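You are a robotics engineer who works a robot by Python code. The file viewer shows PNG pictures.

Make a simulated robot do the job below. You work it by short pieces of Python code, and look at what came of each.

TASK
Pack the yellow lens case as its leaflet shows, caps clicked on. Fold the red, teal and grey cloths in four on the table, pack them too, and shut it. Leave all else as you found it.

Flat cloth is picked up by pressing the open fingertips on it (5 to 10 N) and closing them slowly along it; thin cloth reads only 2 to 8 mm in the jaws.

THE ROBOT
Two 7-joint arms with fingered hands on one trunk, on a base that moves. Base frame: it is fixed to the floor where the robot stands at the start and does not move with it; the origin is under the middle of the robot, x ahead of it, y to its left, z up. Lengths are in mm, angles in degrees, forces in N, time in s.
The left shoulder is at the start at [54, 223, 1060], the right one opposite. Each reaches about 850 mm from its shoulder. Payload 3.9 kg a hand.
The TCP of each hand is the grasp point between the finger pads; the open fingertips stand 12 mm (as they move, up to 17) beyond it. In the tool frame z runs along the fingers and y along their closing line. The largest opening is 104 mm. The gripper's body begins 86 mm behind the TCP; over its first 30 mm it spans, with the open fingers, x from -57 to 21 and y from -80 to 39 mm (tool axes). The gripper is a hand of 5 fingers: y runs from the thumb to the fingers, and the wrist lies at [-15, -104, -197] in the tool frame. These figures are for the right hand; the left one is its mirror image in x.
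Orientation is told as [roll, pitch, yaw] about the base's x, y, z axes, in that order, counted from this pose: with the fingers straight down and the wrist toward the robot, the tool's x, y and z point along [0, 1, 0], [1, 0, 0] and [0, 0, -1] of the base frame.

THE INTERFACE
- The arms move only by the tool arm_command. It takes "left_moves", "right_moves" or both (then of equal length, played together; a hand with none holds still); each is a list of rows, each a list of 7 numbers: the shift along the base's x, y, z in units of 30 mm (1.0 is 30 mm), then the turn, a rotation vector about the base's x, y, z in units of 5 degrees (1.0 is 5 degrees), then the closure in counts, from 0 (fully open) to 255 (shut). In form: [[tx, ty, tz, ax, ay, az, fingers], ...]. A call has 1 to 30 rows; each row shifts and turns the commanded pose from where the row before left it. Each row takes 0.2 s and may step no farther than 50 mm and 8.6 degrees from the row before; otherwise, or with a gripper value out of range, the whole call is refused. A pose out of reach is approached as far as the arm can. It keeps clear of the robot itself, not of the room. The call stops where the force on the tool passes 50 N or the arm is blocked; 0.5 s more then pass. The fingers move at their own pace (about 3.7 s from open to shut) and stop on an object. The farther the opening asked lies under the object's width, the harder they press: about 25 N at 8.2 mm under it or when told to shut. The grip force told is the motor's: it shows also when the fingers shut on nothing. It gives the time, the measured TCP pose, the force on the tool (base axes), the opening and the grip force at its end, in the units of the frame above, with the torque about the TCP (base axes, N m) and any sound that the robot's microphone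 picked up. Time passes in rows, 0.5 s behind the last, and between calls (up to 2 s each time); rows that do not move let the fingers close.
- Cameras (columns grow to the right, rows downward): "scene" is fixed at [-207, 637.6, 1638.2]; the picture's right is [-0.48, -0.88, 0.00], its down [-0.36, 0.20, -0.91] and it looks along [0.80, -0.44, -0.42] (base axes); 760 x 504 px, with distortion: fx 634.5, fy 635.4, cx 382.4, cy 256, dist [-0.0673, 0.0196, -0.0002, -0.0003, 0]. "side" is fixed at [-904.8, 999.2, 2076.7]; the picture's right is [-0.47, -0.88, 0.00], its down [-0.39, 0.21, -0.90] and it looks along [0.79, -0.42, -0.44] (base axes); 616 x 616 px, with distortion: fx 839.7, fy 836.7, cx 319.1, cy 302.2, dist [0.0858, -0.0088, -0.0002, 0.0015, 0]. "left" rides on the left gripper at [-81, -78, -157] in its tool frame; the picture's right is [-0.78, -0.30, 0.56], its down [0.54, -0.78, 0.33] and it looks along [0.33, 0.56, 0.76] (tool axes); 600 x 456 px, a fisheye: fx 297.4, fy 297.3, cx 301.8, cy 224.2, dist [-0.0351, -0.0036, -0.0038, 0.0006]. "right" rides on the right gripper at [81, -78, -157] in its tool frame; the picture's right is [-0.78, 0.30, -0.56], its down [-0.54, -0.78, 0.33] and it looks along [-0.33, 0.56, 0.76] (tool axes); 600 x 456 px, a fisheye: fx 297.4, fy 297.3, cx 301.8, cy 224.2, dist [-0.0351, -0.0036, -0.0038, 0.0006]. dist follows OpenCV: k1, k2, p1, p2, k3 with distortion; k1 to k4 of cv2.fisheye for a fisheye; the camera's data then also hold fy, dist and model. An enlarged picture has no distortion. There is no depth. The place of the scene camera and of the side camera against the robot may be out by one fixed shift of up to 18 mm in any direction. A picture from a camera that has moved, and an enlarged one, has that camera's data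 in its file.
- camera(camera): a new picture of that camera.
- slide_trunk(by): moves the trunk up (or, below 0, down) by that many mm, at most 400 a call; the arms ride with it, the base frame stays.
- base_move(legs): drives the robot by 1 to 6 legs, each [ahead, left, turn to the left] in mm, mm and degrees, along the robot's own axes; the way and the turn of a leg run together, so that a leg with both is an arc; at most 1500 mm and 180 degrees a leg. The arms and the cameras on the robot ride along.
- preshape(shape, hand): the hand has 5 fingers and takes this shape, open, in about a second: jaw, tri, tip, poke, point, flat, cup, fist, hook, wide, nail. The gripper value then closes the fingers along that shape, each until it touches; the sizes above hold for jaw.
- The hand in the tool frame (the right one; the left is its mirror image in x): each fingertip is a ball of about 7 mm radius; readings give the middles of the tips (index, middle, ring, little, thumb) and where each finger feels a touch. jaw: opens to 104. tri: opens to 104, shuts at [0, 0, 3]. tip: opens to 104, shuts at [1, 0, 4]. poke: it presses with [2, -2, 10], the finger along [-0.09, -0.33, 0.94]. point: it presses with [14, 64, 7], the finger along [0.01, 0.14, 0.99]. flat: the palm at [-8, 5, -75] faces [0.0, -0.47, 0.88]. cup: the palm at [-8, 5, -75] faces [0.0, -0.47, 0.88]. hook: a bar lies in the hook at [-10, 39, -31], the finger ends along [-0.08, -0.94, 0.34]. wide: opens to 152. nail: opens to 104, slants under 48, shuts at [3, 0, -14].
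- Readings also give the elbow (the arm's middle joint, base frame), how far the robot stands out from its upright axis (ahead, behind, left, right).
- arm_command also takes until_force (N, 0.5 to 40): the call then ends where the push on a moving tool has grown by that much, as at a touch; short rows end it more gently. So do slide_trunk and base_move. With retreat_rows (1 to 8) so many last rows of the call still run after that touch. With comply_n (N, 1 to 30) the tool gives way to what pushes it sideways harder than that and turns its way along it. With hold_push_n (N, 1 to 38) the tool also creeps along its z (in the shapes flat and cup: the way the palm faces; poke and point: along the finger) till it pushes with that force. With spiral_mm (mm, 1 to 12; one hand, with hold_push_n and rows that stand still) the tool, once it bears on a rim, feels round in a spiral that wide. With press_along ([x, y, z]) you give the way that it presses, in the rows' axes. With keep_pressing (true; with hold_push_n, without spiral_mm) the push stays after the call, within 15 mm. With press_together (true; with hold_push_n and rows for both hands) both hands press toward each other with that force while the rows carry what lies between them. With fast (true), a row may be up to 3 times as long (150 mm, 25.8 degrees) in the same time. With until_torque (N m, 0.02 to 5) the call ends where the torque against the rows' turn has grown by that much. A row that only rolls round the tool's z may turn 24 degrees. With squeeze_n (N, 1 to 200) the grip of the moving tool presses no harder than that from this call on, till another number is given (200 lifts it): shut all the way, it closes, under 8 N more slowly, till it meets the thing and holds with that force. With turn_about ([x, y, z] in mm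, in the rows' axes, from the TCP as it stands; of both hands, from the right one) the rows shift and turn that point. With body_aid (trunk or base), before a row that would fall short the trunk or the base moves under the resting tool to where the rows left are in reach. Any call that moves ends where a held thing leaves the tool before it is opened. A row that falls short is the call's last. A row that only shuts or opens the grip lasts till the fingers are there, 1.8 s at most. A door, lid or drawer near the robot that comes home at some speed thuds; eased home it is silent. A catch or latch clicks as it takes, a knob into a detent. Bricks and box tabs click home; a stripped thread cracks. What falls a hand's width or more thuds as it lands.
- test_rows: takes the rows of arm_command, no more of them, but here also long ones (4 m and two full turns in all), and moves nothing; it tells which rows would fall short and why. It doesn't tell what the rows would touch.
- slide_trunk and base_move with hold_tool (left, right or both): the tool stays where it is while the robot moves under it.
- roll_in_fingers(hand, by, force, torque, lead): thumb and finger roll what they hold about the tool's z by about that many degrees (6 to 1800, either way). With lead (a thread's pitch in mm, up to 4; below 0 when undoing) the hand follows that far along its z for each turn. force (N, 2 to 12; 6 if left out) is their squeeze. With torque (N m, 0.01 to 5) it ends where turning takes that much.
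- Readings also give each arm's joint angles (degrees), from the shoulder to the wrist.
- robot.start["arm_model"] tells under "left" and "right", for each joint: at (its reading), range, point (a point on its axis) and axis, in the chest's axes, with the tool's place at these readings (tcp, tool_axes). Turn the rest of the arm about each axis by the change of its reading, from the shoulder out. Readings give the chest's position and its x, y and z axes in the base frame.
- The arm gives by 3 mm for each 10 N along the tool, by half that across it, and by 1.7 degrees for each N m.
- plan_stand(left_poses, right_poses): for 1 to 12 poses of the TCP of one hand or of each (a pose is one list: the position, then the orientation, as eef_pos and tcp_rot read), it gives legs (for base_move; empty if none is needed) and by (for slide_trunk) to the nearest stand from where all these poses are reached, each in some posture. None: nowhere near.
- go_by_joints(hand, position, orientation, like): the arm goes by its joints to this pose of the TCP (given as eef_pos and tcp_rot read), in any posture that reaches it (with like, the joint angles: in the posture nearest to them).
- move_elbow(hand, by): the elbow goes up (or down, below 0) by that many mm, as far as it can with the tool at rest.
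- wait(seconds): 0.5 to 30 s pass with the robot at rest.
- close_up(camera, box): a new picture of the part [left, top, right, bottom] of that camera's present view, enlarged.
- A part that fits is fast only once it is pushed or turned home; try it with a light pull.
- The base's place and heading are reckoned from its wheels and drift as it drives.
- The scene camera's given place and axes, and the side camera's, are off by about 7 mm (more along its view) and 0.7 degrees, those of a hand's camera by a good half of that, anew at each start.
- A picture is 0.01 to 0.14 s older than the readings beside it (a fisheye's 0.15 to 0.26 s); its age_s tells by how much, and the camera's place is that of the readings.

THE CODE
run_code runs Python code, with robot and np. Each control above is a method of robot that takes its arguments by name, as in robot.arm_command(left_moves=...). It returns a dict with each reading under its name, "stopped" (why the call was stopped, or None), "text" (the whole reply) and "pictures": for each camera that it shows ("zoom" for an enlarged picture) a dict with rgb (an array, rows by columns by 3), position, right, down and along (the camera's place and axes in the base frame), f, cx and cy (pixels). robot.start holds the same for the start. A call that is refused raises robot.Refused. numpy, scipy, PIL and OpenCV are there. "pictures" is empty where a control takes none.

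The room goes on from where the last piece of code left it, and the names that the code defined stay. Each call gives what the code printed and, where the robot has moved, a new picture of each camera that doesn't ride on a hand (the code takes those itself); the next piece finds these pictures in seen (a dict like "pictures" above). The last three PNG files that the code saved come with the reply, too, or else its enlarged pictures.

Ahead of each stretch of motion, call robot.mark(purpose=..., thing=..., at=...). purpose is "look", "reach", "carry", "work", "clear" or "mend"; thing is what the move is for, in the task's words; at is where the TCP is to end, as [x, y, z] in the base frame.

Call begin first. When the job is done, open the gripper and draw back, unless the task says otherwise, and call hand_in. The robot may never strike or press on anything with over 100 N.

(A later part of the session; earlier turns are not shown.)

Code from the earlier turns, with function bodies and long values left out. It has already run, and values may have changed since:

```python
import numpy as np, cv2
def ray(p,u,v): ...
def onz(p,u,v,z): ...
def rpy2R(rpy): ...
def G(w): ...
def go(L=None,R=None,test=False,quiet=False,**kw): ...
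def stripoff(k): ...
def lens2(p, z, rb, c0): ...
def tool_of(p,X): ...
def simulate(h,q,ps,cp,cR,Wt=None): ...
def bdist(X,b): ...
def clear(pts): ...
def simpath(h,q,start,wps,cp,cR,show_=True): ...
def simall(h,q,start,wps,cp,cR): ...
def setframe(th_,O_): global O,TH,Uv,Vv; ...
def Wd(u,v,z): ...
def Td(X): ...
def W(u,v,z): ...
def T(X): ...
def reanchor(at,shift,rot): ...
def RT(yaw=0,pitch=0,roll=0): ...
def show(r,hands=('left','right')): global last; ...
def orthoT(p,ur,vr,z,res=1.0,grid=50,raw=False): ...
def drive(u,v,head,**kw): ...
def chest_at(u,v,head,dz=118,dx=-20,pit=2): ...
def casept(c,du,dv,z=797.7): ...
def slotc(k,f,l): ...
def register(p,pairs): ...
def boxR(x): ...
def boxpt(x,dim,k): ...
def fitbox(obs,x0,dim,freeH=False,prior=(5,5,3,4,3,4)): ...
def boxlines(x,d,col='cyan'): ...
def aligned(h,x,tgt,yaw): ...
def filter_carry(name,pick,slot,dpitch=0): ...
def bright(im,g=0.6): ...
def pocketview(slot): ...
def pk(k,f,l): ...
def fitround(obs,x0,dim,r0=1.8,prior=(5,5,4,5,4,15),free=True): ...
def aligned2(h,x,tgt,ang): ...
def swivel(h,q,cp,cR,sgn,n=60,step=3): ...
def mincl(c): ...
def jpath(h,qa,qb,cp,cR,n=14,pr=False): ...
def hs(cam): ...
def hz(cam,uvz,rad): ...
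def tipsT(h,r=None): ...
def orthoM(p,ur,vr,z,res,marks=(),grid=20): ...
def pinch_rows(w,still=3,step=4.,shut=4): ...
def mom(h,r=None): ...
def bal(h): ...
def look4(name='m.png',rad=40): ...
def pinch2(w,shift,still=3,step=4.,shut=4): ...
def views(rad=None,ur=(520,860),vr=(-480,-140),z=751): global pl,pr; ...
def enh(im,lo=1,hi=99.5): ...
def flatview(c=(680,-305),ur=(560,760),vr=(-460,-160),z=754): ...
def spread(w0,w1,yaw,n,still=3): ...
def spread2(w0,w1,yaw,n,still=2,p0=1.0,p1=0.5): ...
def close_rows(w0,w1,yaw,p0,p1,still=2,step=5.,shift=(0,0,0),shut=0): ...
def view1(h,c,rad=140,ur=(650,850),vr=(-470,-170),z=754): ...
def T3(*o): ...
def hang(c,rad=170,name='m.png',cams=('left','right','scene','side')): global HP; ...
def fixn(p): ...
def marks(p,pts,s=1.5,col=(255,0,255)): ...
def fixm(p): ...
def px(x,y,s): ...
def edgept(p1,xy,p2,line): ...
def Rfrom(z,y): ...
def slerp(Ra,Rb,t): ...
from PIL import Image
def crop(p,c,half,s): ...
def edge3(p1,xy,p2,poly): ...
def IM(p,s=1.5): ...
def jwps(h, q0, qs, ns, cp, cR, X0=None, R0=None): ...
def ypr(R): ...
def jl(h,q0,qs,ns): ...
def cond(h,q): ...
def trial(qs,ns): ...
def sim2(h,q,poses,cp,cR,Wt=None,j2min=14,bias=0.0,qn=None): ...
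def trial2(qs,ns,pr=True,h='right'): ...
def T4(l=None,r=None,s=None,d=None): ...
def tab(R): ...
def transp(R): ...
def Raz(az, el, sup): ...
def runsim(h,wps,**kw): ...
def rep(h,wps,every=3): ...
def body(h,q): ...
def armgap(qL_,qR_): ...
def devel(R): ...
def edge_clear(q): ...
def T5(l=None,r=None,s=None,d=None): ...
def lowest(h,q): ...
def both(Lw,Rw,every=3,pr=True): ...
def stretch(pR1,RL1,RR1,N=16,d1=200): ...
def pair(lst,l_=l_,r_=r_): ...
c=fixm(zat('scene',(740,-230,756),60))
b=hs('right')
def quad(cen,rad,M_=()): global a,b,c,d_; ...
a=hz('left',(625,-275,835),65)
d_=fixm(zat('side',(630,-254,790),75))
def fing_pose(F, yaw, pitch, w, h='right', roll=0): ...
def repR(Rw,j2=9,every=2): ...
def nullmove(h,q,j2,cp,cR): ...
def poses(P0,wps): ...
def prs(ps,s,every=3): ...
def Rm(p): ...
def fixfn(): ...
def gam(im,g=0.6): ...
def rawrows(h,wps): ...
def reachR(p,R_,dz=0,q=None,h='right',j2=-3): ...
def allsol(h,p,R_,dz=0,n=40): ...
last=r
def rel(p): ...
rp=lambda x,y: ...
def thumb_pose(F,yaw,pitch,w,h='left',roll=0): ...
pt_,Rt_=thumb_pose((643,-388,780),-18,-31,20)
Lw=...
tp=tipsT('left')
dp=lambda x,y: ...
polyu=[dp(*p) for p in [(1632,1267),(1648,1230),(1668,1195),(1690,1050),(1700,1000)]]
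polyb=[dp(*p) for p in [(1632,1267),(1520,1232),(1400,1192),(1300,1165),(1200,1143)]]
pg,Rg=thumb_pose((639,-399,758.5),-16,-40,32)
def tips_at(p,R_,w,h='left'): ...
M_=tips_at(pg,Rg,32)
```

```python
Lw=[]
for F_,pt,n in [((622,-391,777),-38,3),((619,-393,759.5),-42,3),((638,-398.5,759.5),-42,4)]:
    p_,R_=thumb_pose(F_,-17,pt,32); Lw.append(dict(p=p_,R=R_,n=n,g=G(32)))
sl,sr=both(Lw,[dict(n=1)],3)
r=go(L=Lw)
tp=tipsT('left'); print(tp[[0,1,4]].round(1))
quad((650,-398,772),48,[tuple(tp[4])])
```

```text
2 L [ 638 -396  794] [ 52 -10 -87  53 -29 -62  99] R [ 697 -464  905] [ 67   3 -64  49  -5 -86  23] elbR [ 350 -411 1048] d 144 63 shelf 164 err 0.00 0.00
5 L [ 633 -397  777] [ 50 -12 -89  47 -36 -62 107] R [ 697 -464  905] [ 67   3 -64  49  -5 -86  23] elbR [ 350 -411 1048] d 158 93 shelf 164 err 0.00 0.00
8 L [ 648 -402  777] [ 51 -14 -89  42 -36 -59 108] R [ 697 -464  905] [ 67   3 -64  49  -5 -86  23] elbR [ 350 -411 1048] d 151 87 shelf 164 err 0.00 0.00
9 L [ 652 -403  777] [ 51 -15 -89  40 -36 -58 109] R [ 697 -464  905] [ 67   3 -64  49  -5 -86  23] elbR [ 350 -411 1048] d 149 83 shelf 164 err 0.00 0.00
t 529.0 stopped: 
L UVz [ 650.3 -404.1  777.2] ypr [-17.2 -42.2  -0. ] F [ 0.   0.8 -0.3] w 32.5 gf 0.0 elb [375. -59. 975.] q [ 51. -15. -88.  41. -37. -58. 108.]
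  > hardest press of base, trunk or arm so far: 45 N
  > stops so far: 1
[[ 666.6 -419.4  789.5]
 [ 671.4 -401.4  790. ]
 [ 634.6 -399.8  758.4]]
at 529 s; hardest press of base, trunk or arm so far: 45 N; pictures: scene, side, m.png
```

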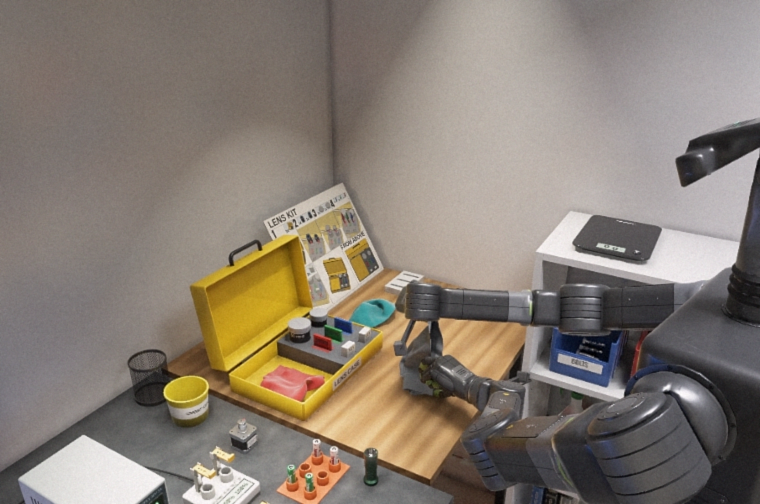

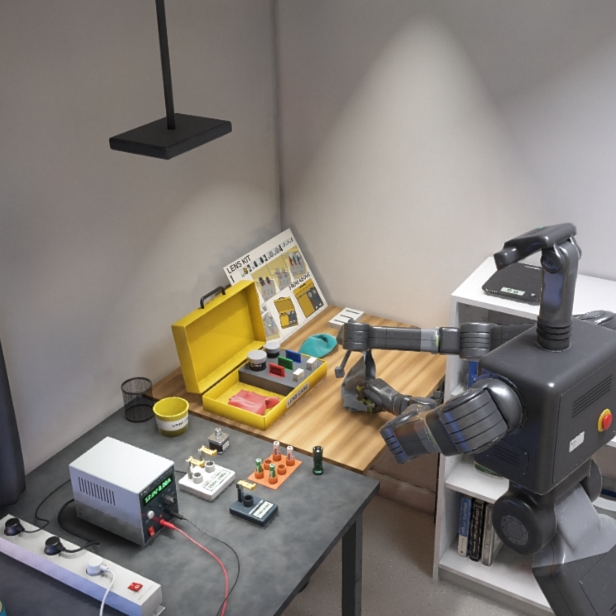

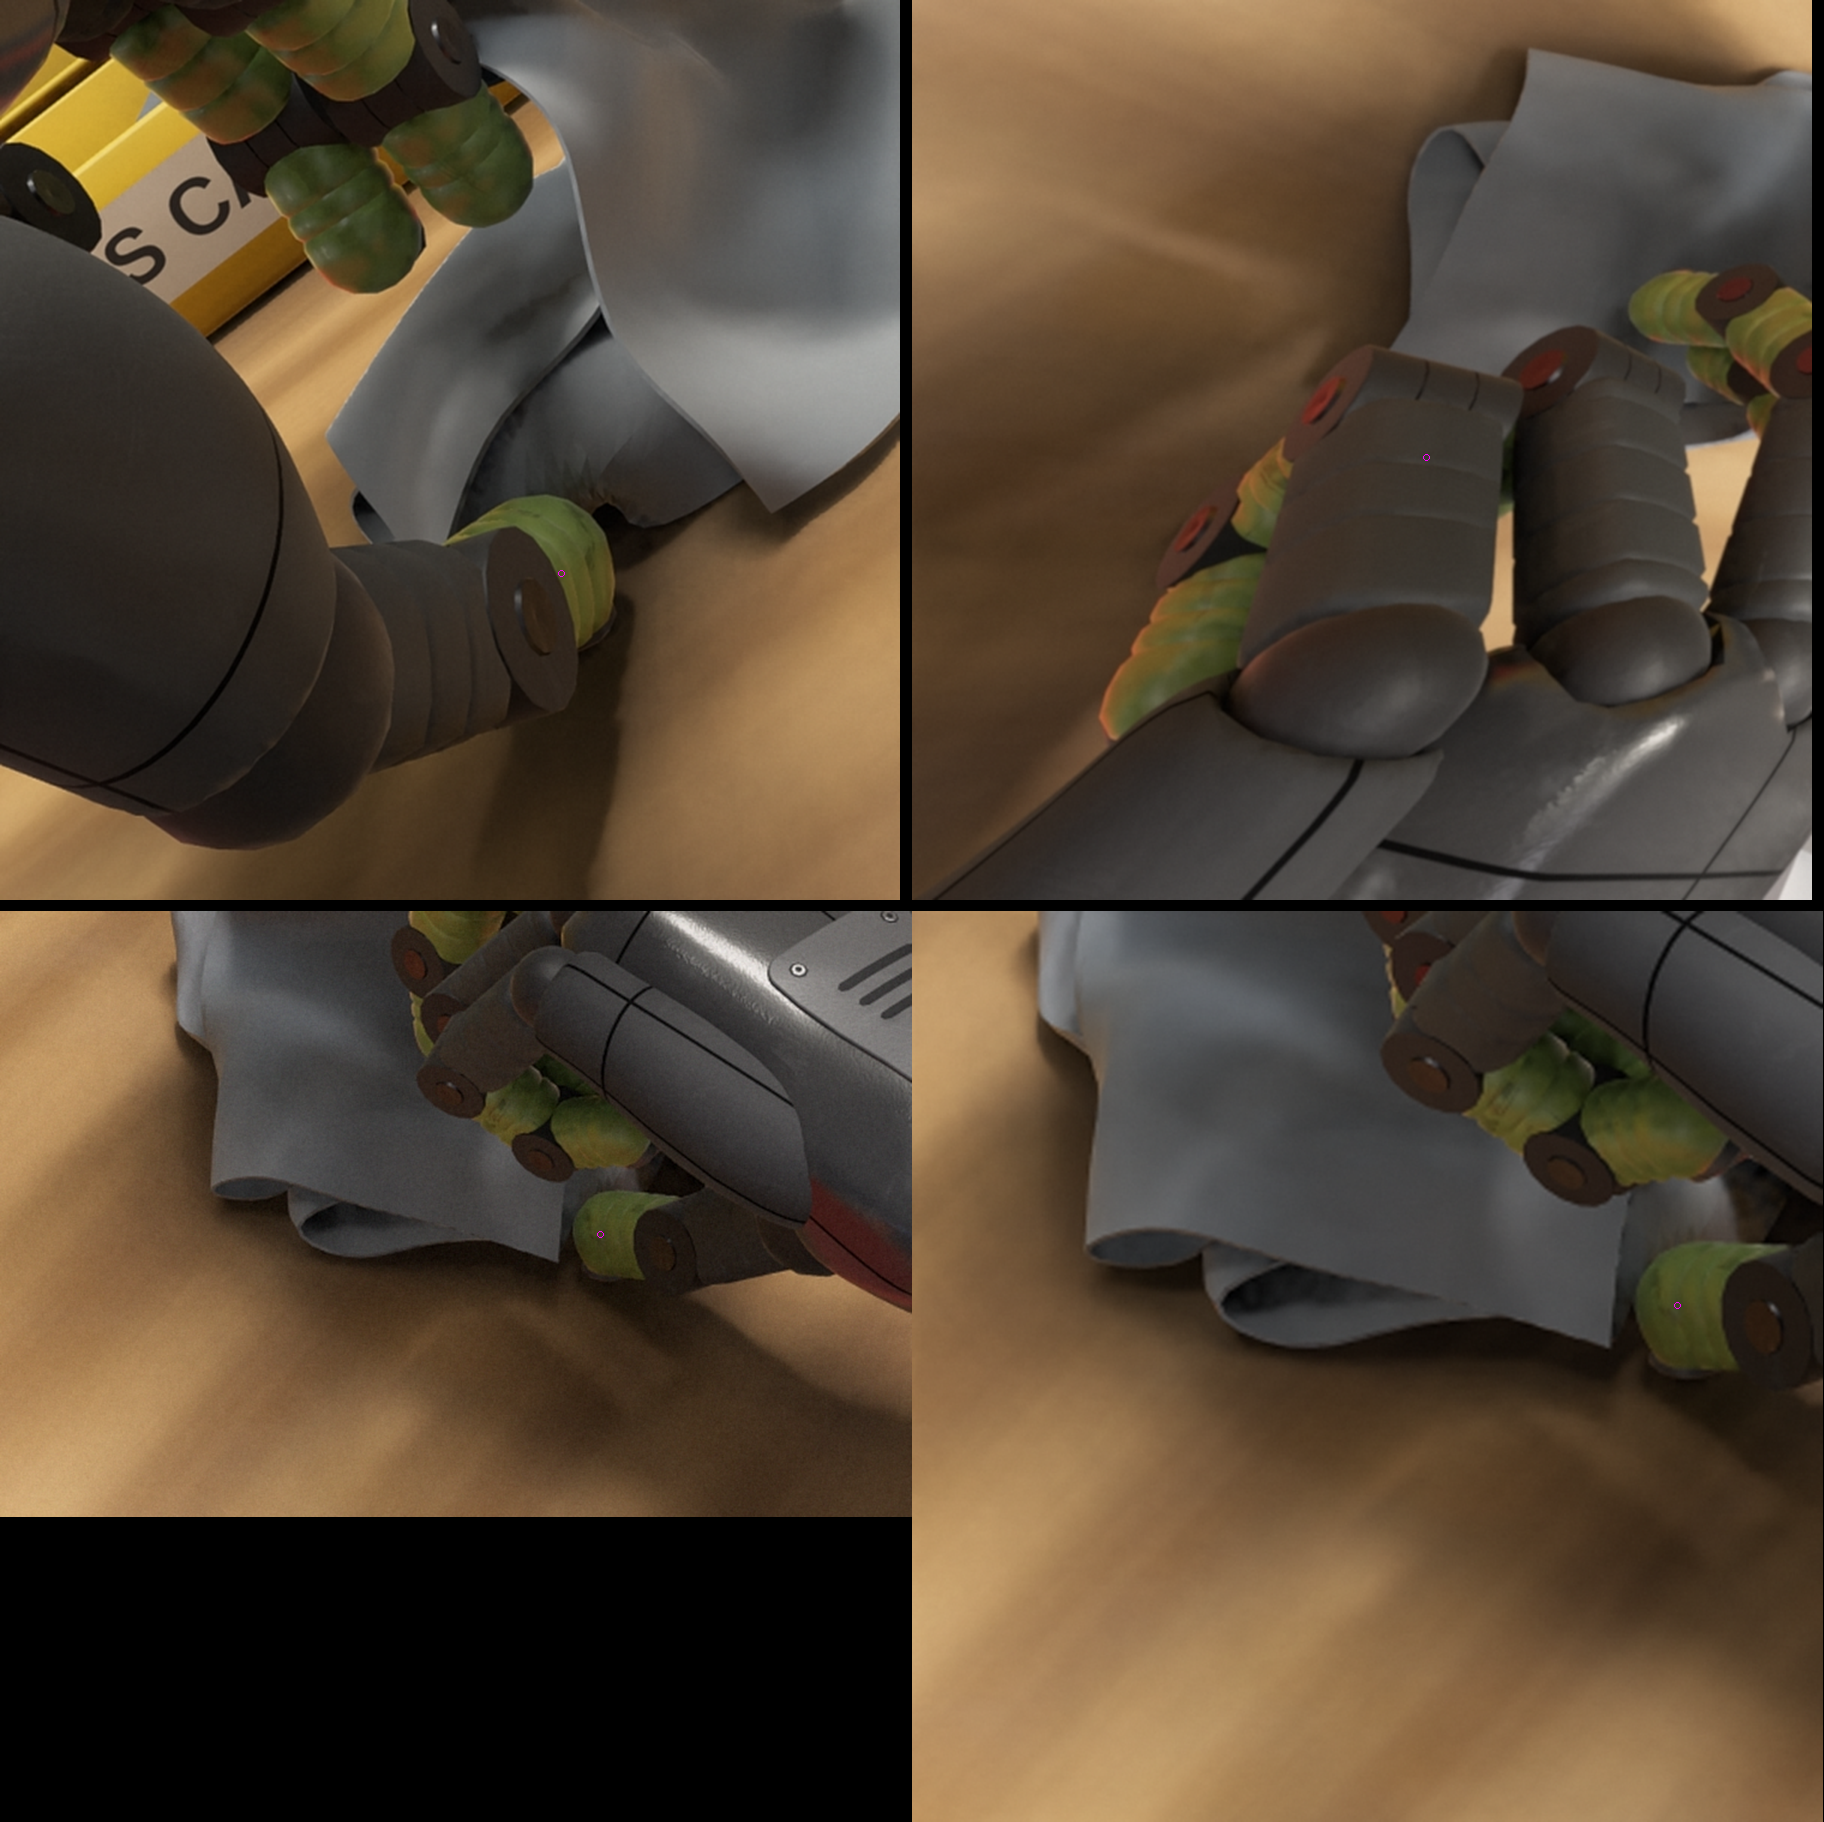

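```python
print('C1',T5(s=(559,1262),d=(1610,1348)))
polyu=[dp(*p) for p in [(1610,1348),(1614,1300),(1622,1230),(1630,1195),(1640,1150)]]
for xy in [(447,540),(458,510),(470,480),(500,420),(550,365)]: print('up',edge3(a,px(*xy,1.5),d_,polyu))
polyb=[dp(*p) for p in [(1610,1348),(1500,1315),(1400,1285),(1300,1258),(1200,1232)]]
rp=lambda x,y:px(x-912,y,1.5)
for xy in [(1395,345),(1412,310),(1450,230),(1490,160)]: print('bot',edge3(b,rp(*xy),d_,polyb))
for z_ in (755,758,761,764): print(z_,T(onz(d_,*dp(1610,1348),z_)).round(1))
for xy in [(640,525),(700,505),(610,510)]: print('fold',T(onz(a,*px(*xy,1.5),753)).round(1))
```

```text
C1 (array([ 638.7, -390.1,  756.5]), [0.3, 0.3])
up (array([ 639.1, -391.6,  767.1]), 0.0)
up (array([ 640.3, -394.4,  768.6]), 0.0)
up (array([ 641.3, -397.3,  770. ]), 0.0)
up (array([ 643.4, -403.6,  772.6]), 0.0)
up (array([ 646.5, -410.9,  772.3]), 0.7)
bot (array([ 653.3, -383.2,  760.8]), 0.0)
bot (array([ 659.9, -381.3,  762.1]), 0.0)
bot (array([ 674.8, -377.5,  763.9]), 0.0)
bot (array([ 689. , -375.6,  764.1]), 0.0)
755 [ 639.8 -391.8  755. ]
758 [ 637.8 -387.9  758. ]
761 [ 635.8 -383.9  761. ]
764 [ 633.8 -380.   764. ]
fold [ 643.3 -408.2  753. ]
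fold [ 638.7 -415.3  753. ]
fold [ 650.5 -405.5  753. ]
at 529 s; hardest press of base, trunk or arm so far: 45 N; pictures: none, as the robot has not moved
```

```python
Lw=[]
for F_,w_,n in [((643,-400,758.8),27,1),((648.5,-401.5,758.8),23,1),((652,-402.5,763),23,1),((655,-403.3,769),23,1)]:
    p_,R_=thumb_pose(F_,-17,-42,w_); Lw.append(dict(p=p_,R=R_,n=n+1,g=G(w_)))
r=go(L=Lw)
tp=tipsT('left'); print(tp[[0,1,4]].round(1))
quad((655,-400,775),42,[])
```

```text
t 531.2 stopped: 
L UVz [ 664.4 -408.   783.7] ypr [-17.2 -42.1   0. ] F [ 0.3  0.9 -0.7] w 12.6 gf 0.8 elb [375. -68. 983.] q [ 52. -16. -88.  37. -37. -56. 109.]
  > hardest press of base, trunk or arm so far: 45 N
  > stops so far: 1
[[ 672.4 -419.9  789.4]
 [ 678.4 -403.4  790.5]
 [ 658.2 -405.8  774.1]]
at 531 s; hardest press of base, trunk or arm so far: 45 N; pictures: scene, side, m.png
```

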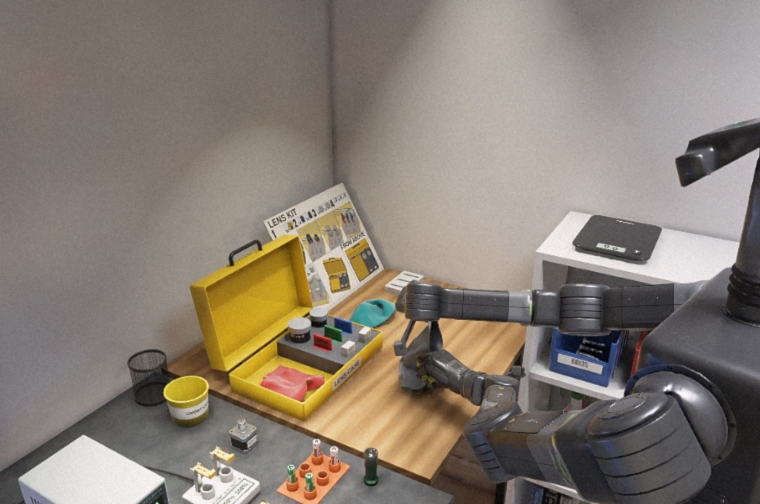

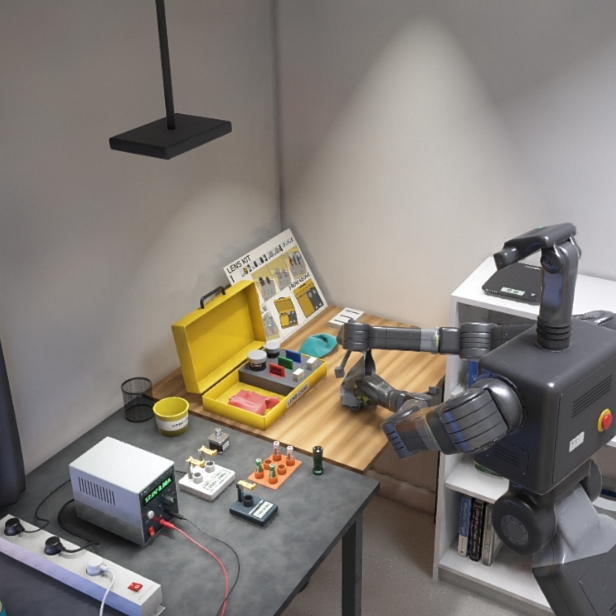

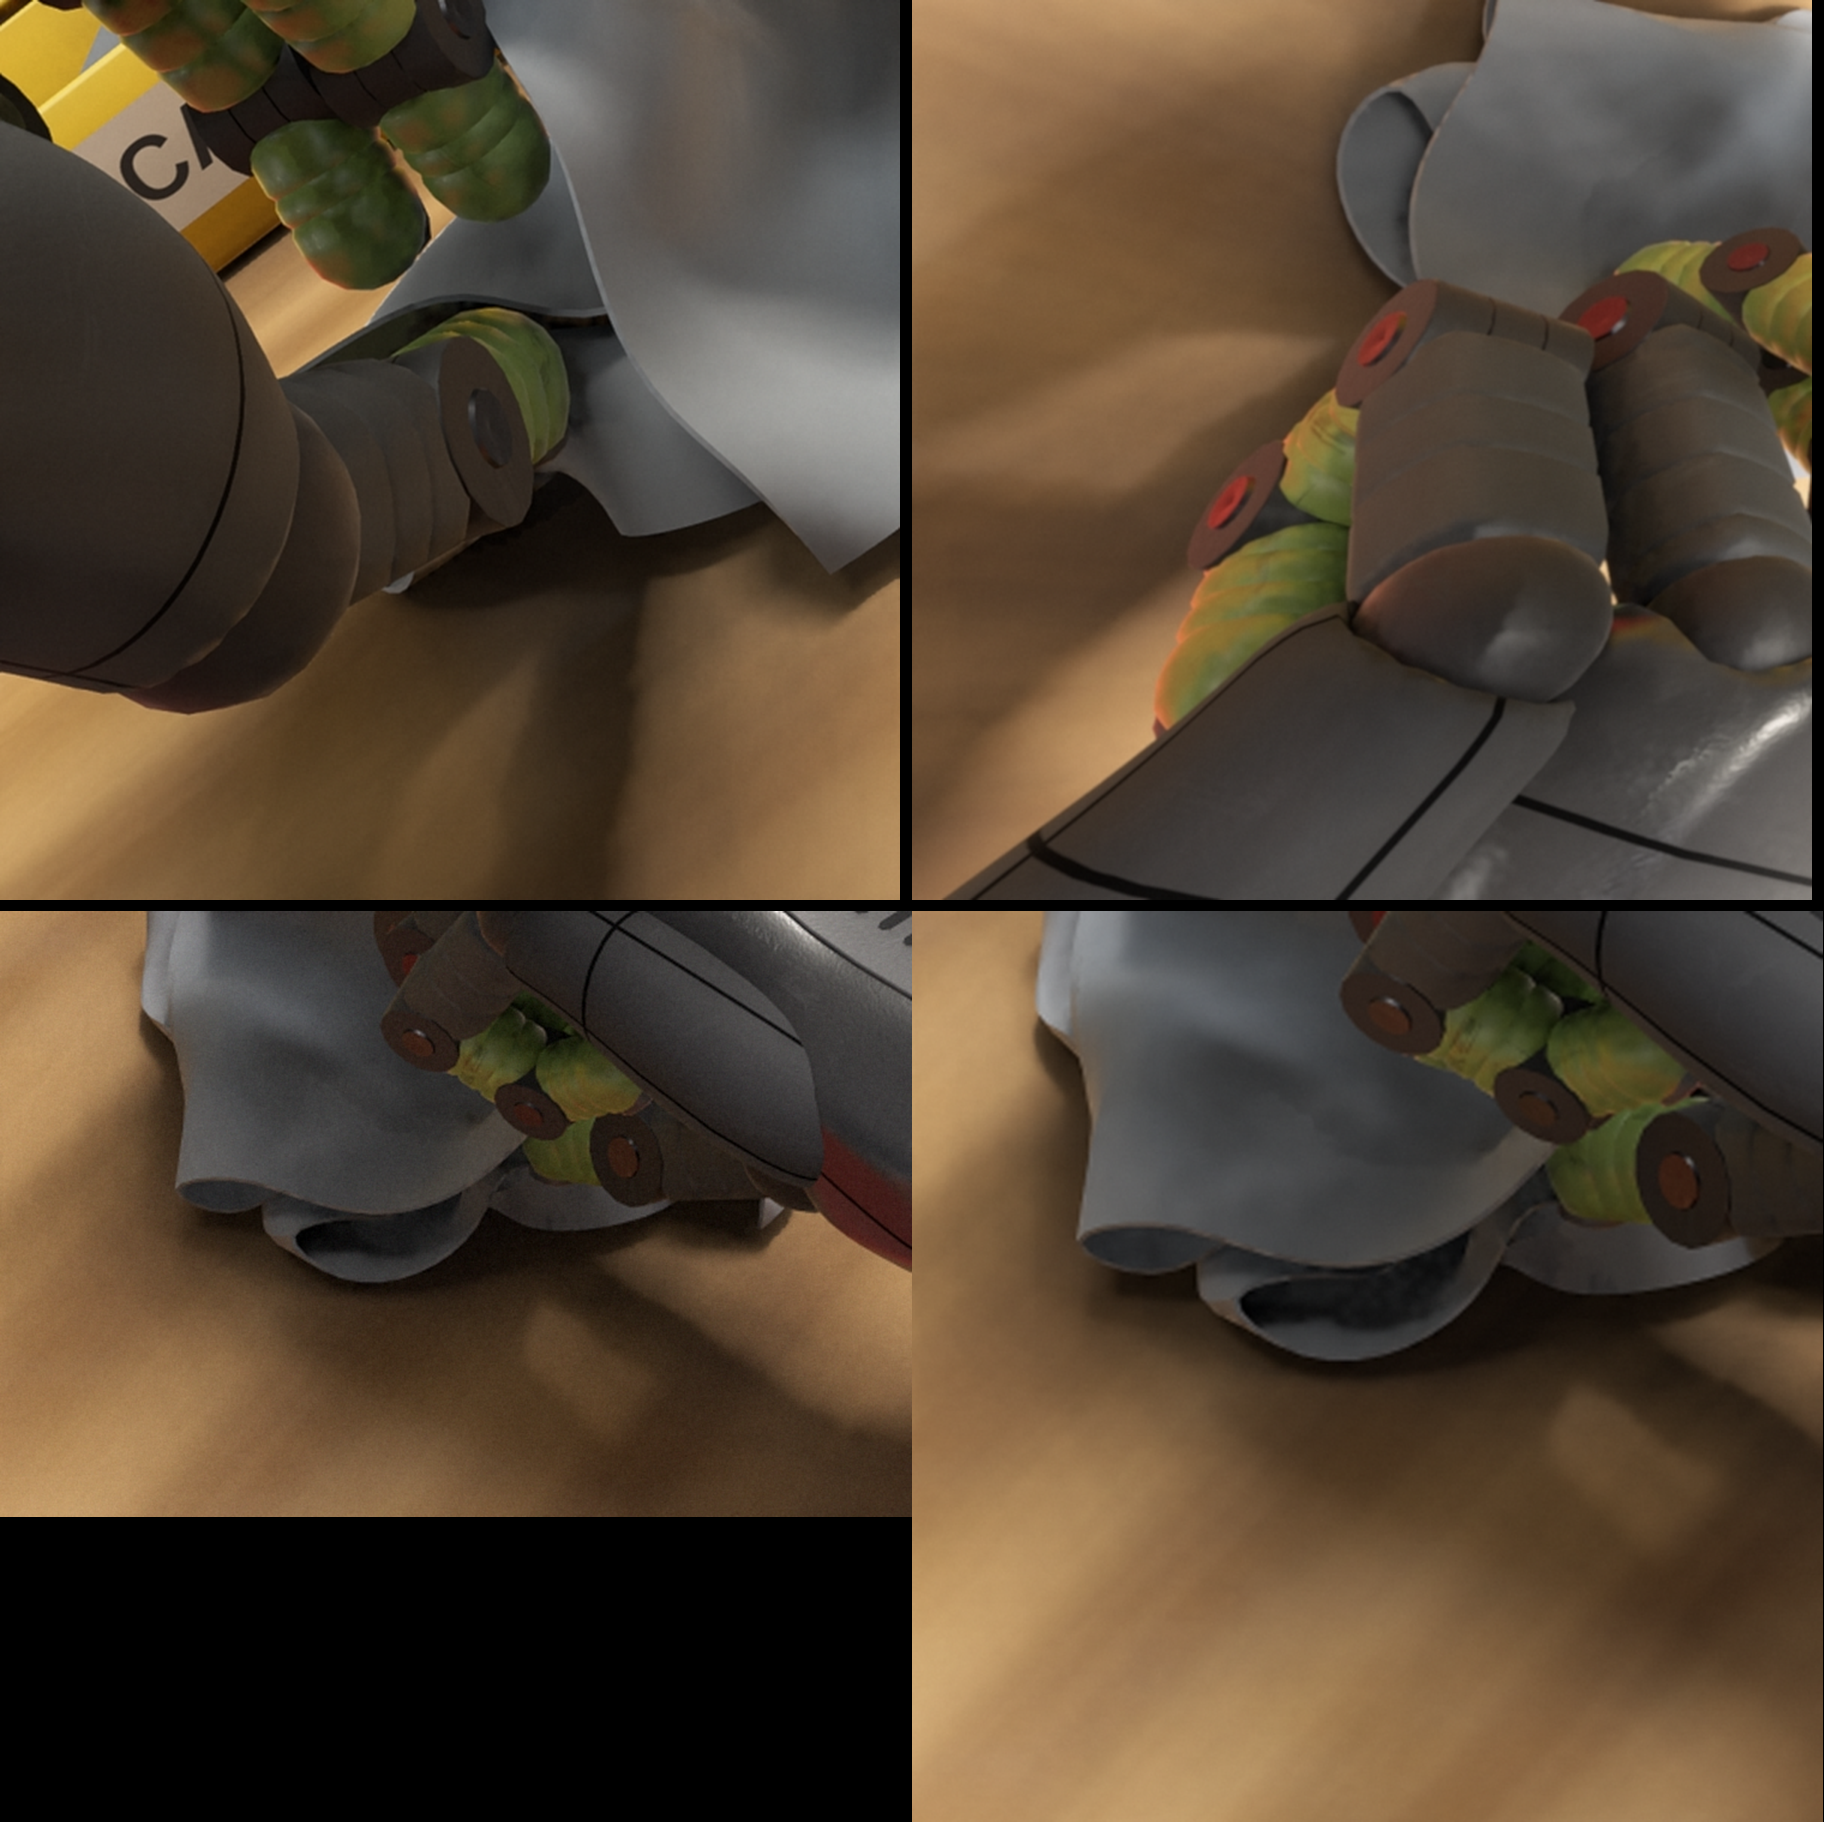

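```python
def intoolplane(p,xy,h,y0):
    o,dv=ray(p,*xy); R_=rpy2R(last[h+'_tcp_rot']); P0=np.array(last[h+'_eef_pos'])
    o_=R_.T@(o-P0); d2=R_.T@dv; t=(y0-o_[1])/d2[1]; return (o_+t*d2).round(1)
print(last['left_fingertips'])
ty=last['left_fingertips'][4][1]
for yy in (ty+7,ty+9,ty+11):
    print('near edge',yy,[intoolplane(a,px(*xy,1.5),'left',yy)[[0,2]].tolist() for xy in [(605,315),(540,305),(470,297),(400,315),(350,340),(310,365)]])
    print('left edge',yy,[intoolplane(d_,dp(*xy),'left',yy)[[0,2]].tolist() for xy in [(1420,1245),(1480,1212),(1520,1178),(1552,1148)]],[intoolplane(c,px(xy[0],xy[1]-912,1.2),'left',yy)[[0,2]].tolist() for xy in [(440,1200),(490,1172),(523,1140)]])
polyb=[dp(*p) for p in [(1250,1250),(1340,1262),(1420,1245),(1480,1212),(1520,1178),(1552,1148)]]
for xy in [(1430,150),(1412,210),(1416,275)]: print('bot',edge3(b,rp(*xy),d_,polyb))
```

```text
[[-9.0, 12.1, 3.2], [8.5, 13.4, 3.0], [24.8, -6.2, -58.2], [35.8, -8.3, -64.2], [0.3, -11.4, 2.7]]
near edge -4.4 [[-7.6, 15.2], [-5.7, 4.7], [-3.5, -5.1], [2.0, -9.6], [7.7, -10.6], [13.1, -10.4]]
left edge -4.4 [[-47.3, 107.2], [-55.9, 104.1], [-50.1, 84.9], [-42.8, 65.9]] [[-461.9, 678.3], [-483.0, 682.2], [-342.9, 473.2]]
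near edge -2.4000000000000004 [[-5.6, 19.9], [-3.7, 9.2], [-1.4, -1.0], [4.3, -5.6], [10.2, -6.6], [15.7, -6.4]]
left edge -2.4000000000000004 [[-65.7, 132.7], [-74.4, 129.6], [-68.5, 110.2], [-61.1, 90.9]] [[-575.9, 836.3], [-598.8, 840.5], [-446.8, 613.7]]
near edge -0.40000000000000036 [[-3.5, 24.6], [-1.6, 13.6], [0.8, 3.2], [6.6, -1.6], [12.6, -2.6], [18.3, -2.4]]
left edge -0.40000000000000036 [[-84.1, 158.2], [-92.9, 155.1], [-86.9, 135.4], [-79.5, 115.9]] [[-689.9, 994.3], [-714.6, 998.8], [-550.6, 754.2]]
bot (array([ 688.4, -379.2,  764.3]), 0.0)
bot (array([ 679.4, -382. ,  764.4]), 0.0)
bot (array([ 670.7, -385.7,  767.2]), 0.0)
at 531 s; hardest press of base, trunk or arm so far: 45 N; pictures: none, as the robot has not moved
```

```python
r=go(L=[dict(d=(5.5,5.5,0.5),n=3)])
print(last['left_fingertips'])
quad((662,-400,778),38,[])
gam(Image.open('m.png'),0.75).save('m.png')
```

```text
t 532.6 stopped: 
L UVz [ 669.4 -402.7  784.4] ypr [-17.2 -42.1   0.1] F [ 0.1  0.6 -0.5] w 13.3 gf 0.7 elb [379. -63. 982.] q [ 52. -15. -87.  38. -37. -55. 108.]
  > hardest press of base, trunk or arm so far: 45 N
  > stops so far: 1
[[-8.9, 13.1, 4.3], [8.5, 13.4, 3.0], [25.0, -7.0, -55.5], [36.3, -8.6, -62.8], [0.0, -11.9, 2.5]]
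at 533 s; hardest press of base, trunk or arm so far: 45 N; pictures: scene, side, m.png
```

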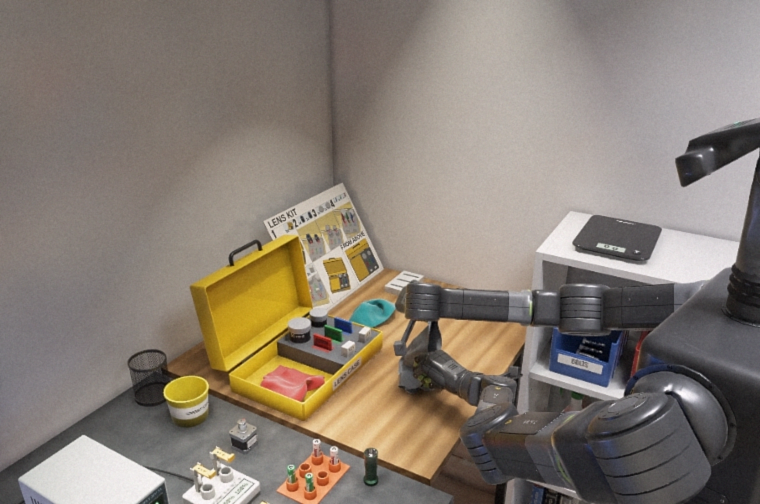

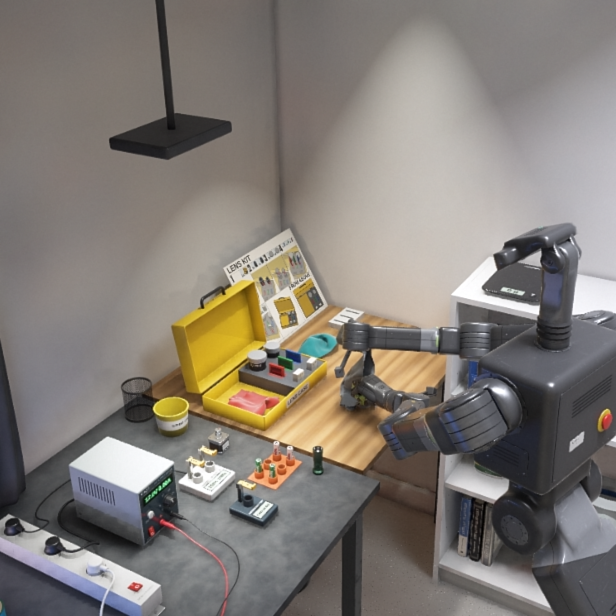

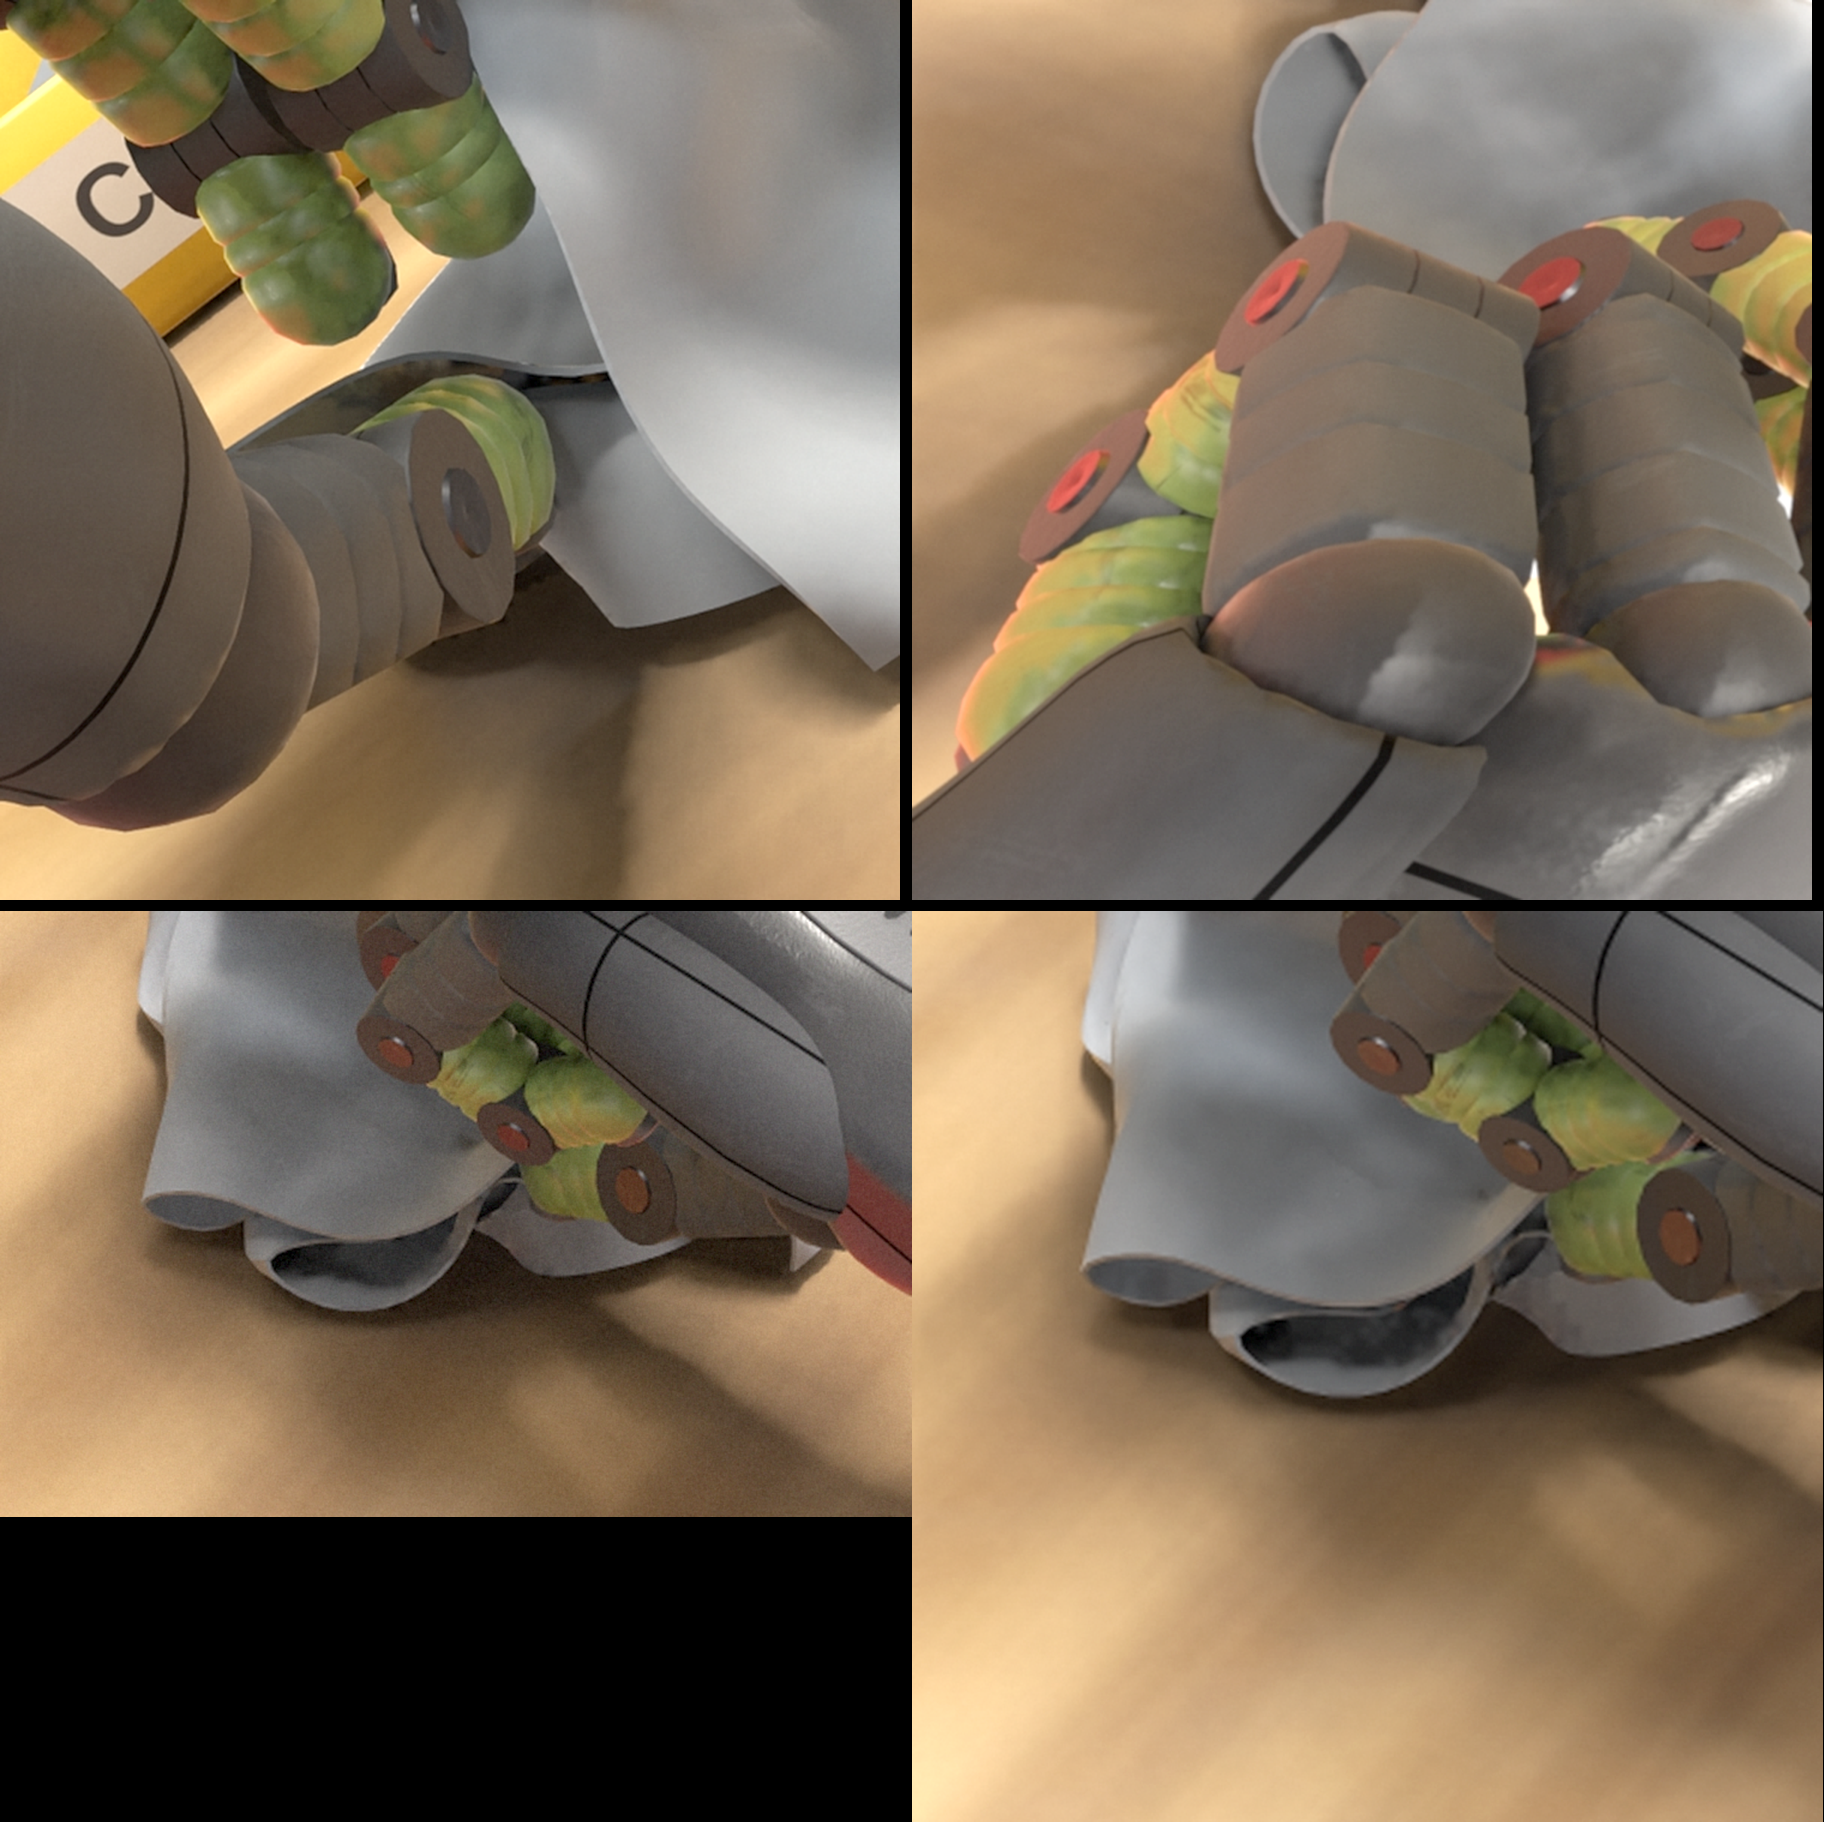

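```python
r=go(L=[dict(n=5,g=255)],squeeze_n=20)
print(last['left_fingertips'])
a1=hz('left',(668,-402,785),40)
r=go(L=[dict(d=(-14,16,22),n=4)])
print(last['left_fingertips'])
quad((660,-392,795),50,[])
gam(Image.open('m.png'),0.8).save('m.png'); gam(IM(a1,1.2),0.8).save('o.png')
```

```text
t 534.3 stopped: 
L UVz [ 669.4 -402.7  784.5] ypr [-17.2 -42.1   0. ] F [ 0.1  0.5 -0.7] w 2.8 gf 19.3 elb [379. -63. 982.] q [ 52. -15. -87.  38. -37. -55. 108.]
  > hardest press of base, trunk or arm so far: 45 N
  > stops so far: 1
[[-8.2, 6.3, 3.2], [10.0, 5.8, 2.4], [24.3, -5.9, -66.4], [37.5, -6.1, -70.2], [0.0, -1.6, -0.1]]
t 535.7 stopped: 
L UVz [ 655.1 -386.3  806.5] ypr [-17.2 -42.1   0. ] F [ 0.5  0.6 -1. ] w 2.4 gf 20.1 elb [398. -27. 977.] q [ 52.  -8. -87.  54. -33. -62. 102.]
  > hardest press of base, trunk or arm so far: 45 N
  > stops so far: 1
[[-8.2, 6.3, 3.2], [10.0, 5.8, 2.4], [24.3, -5.9, -66.4], [37.5, -6.1, -70.2], [1.2, -0.8, 0.2]]
at 536 s; hardest press of base, trunk or arm so far: 45 N; pictures: scene, side, m.png, o.png
```

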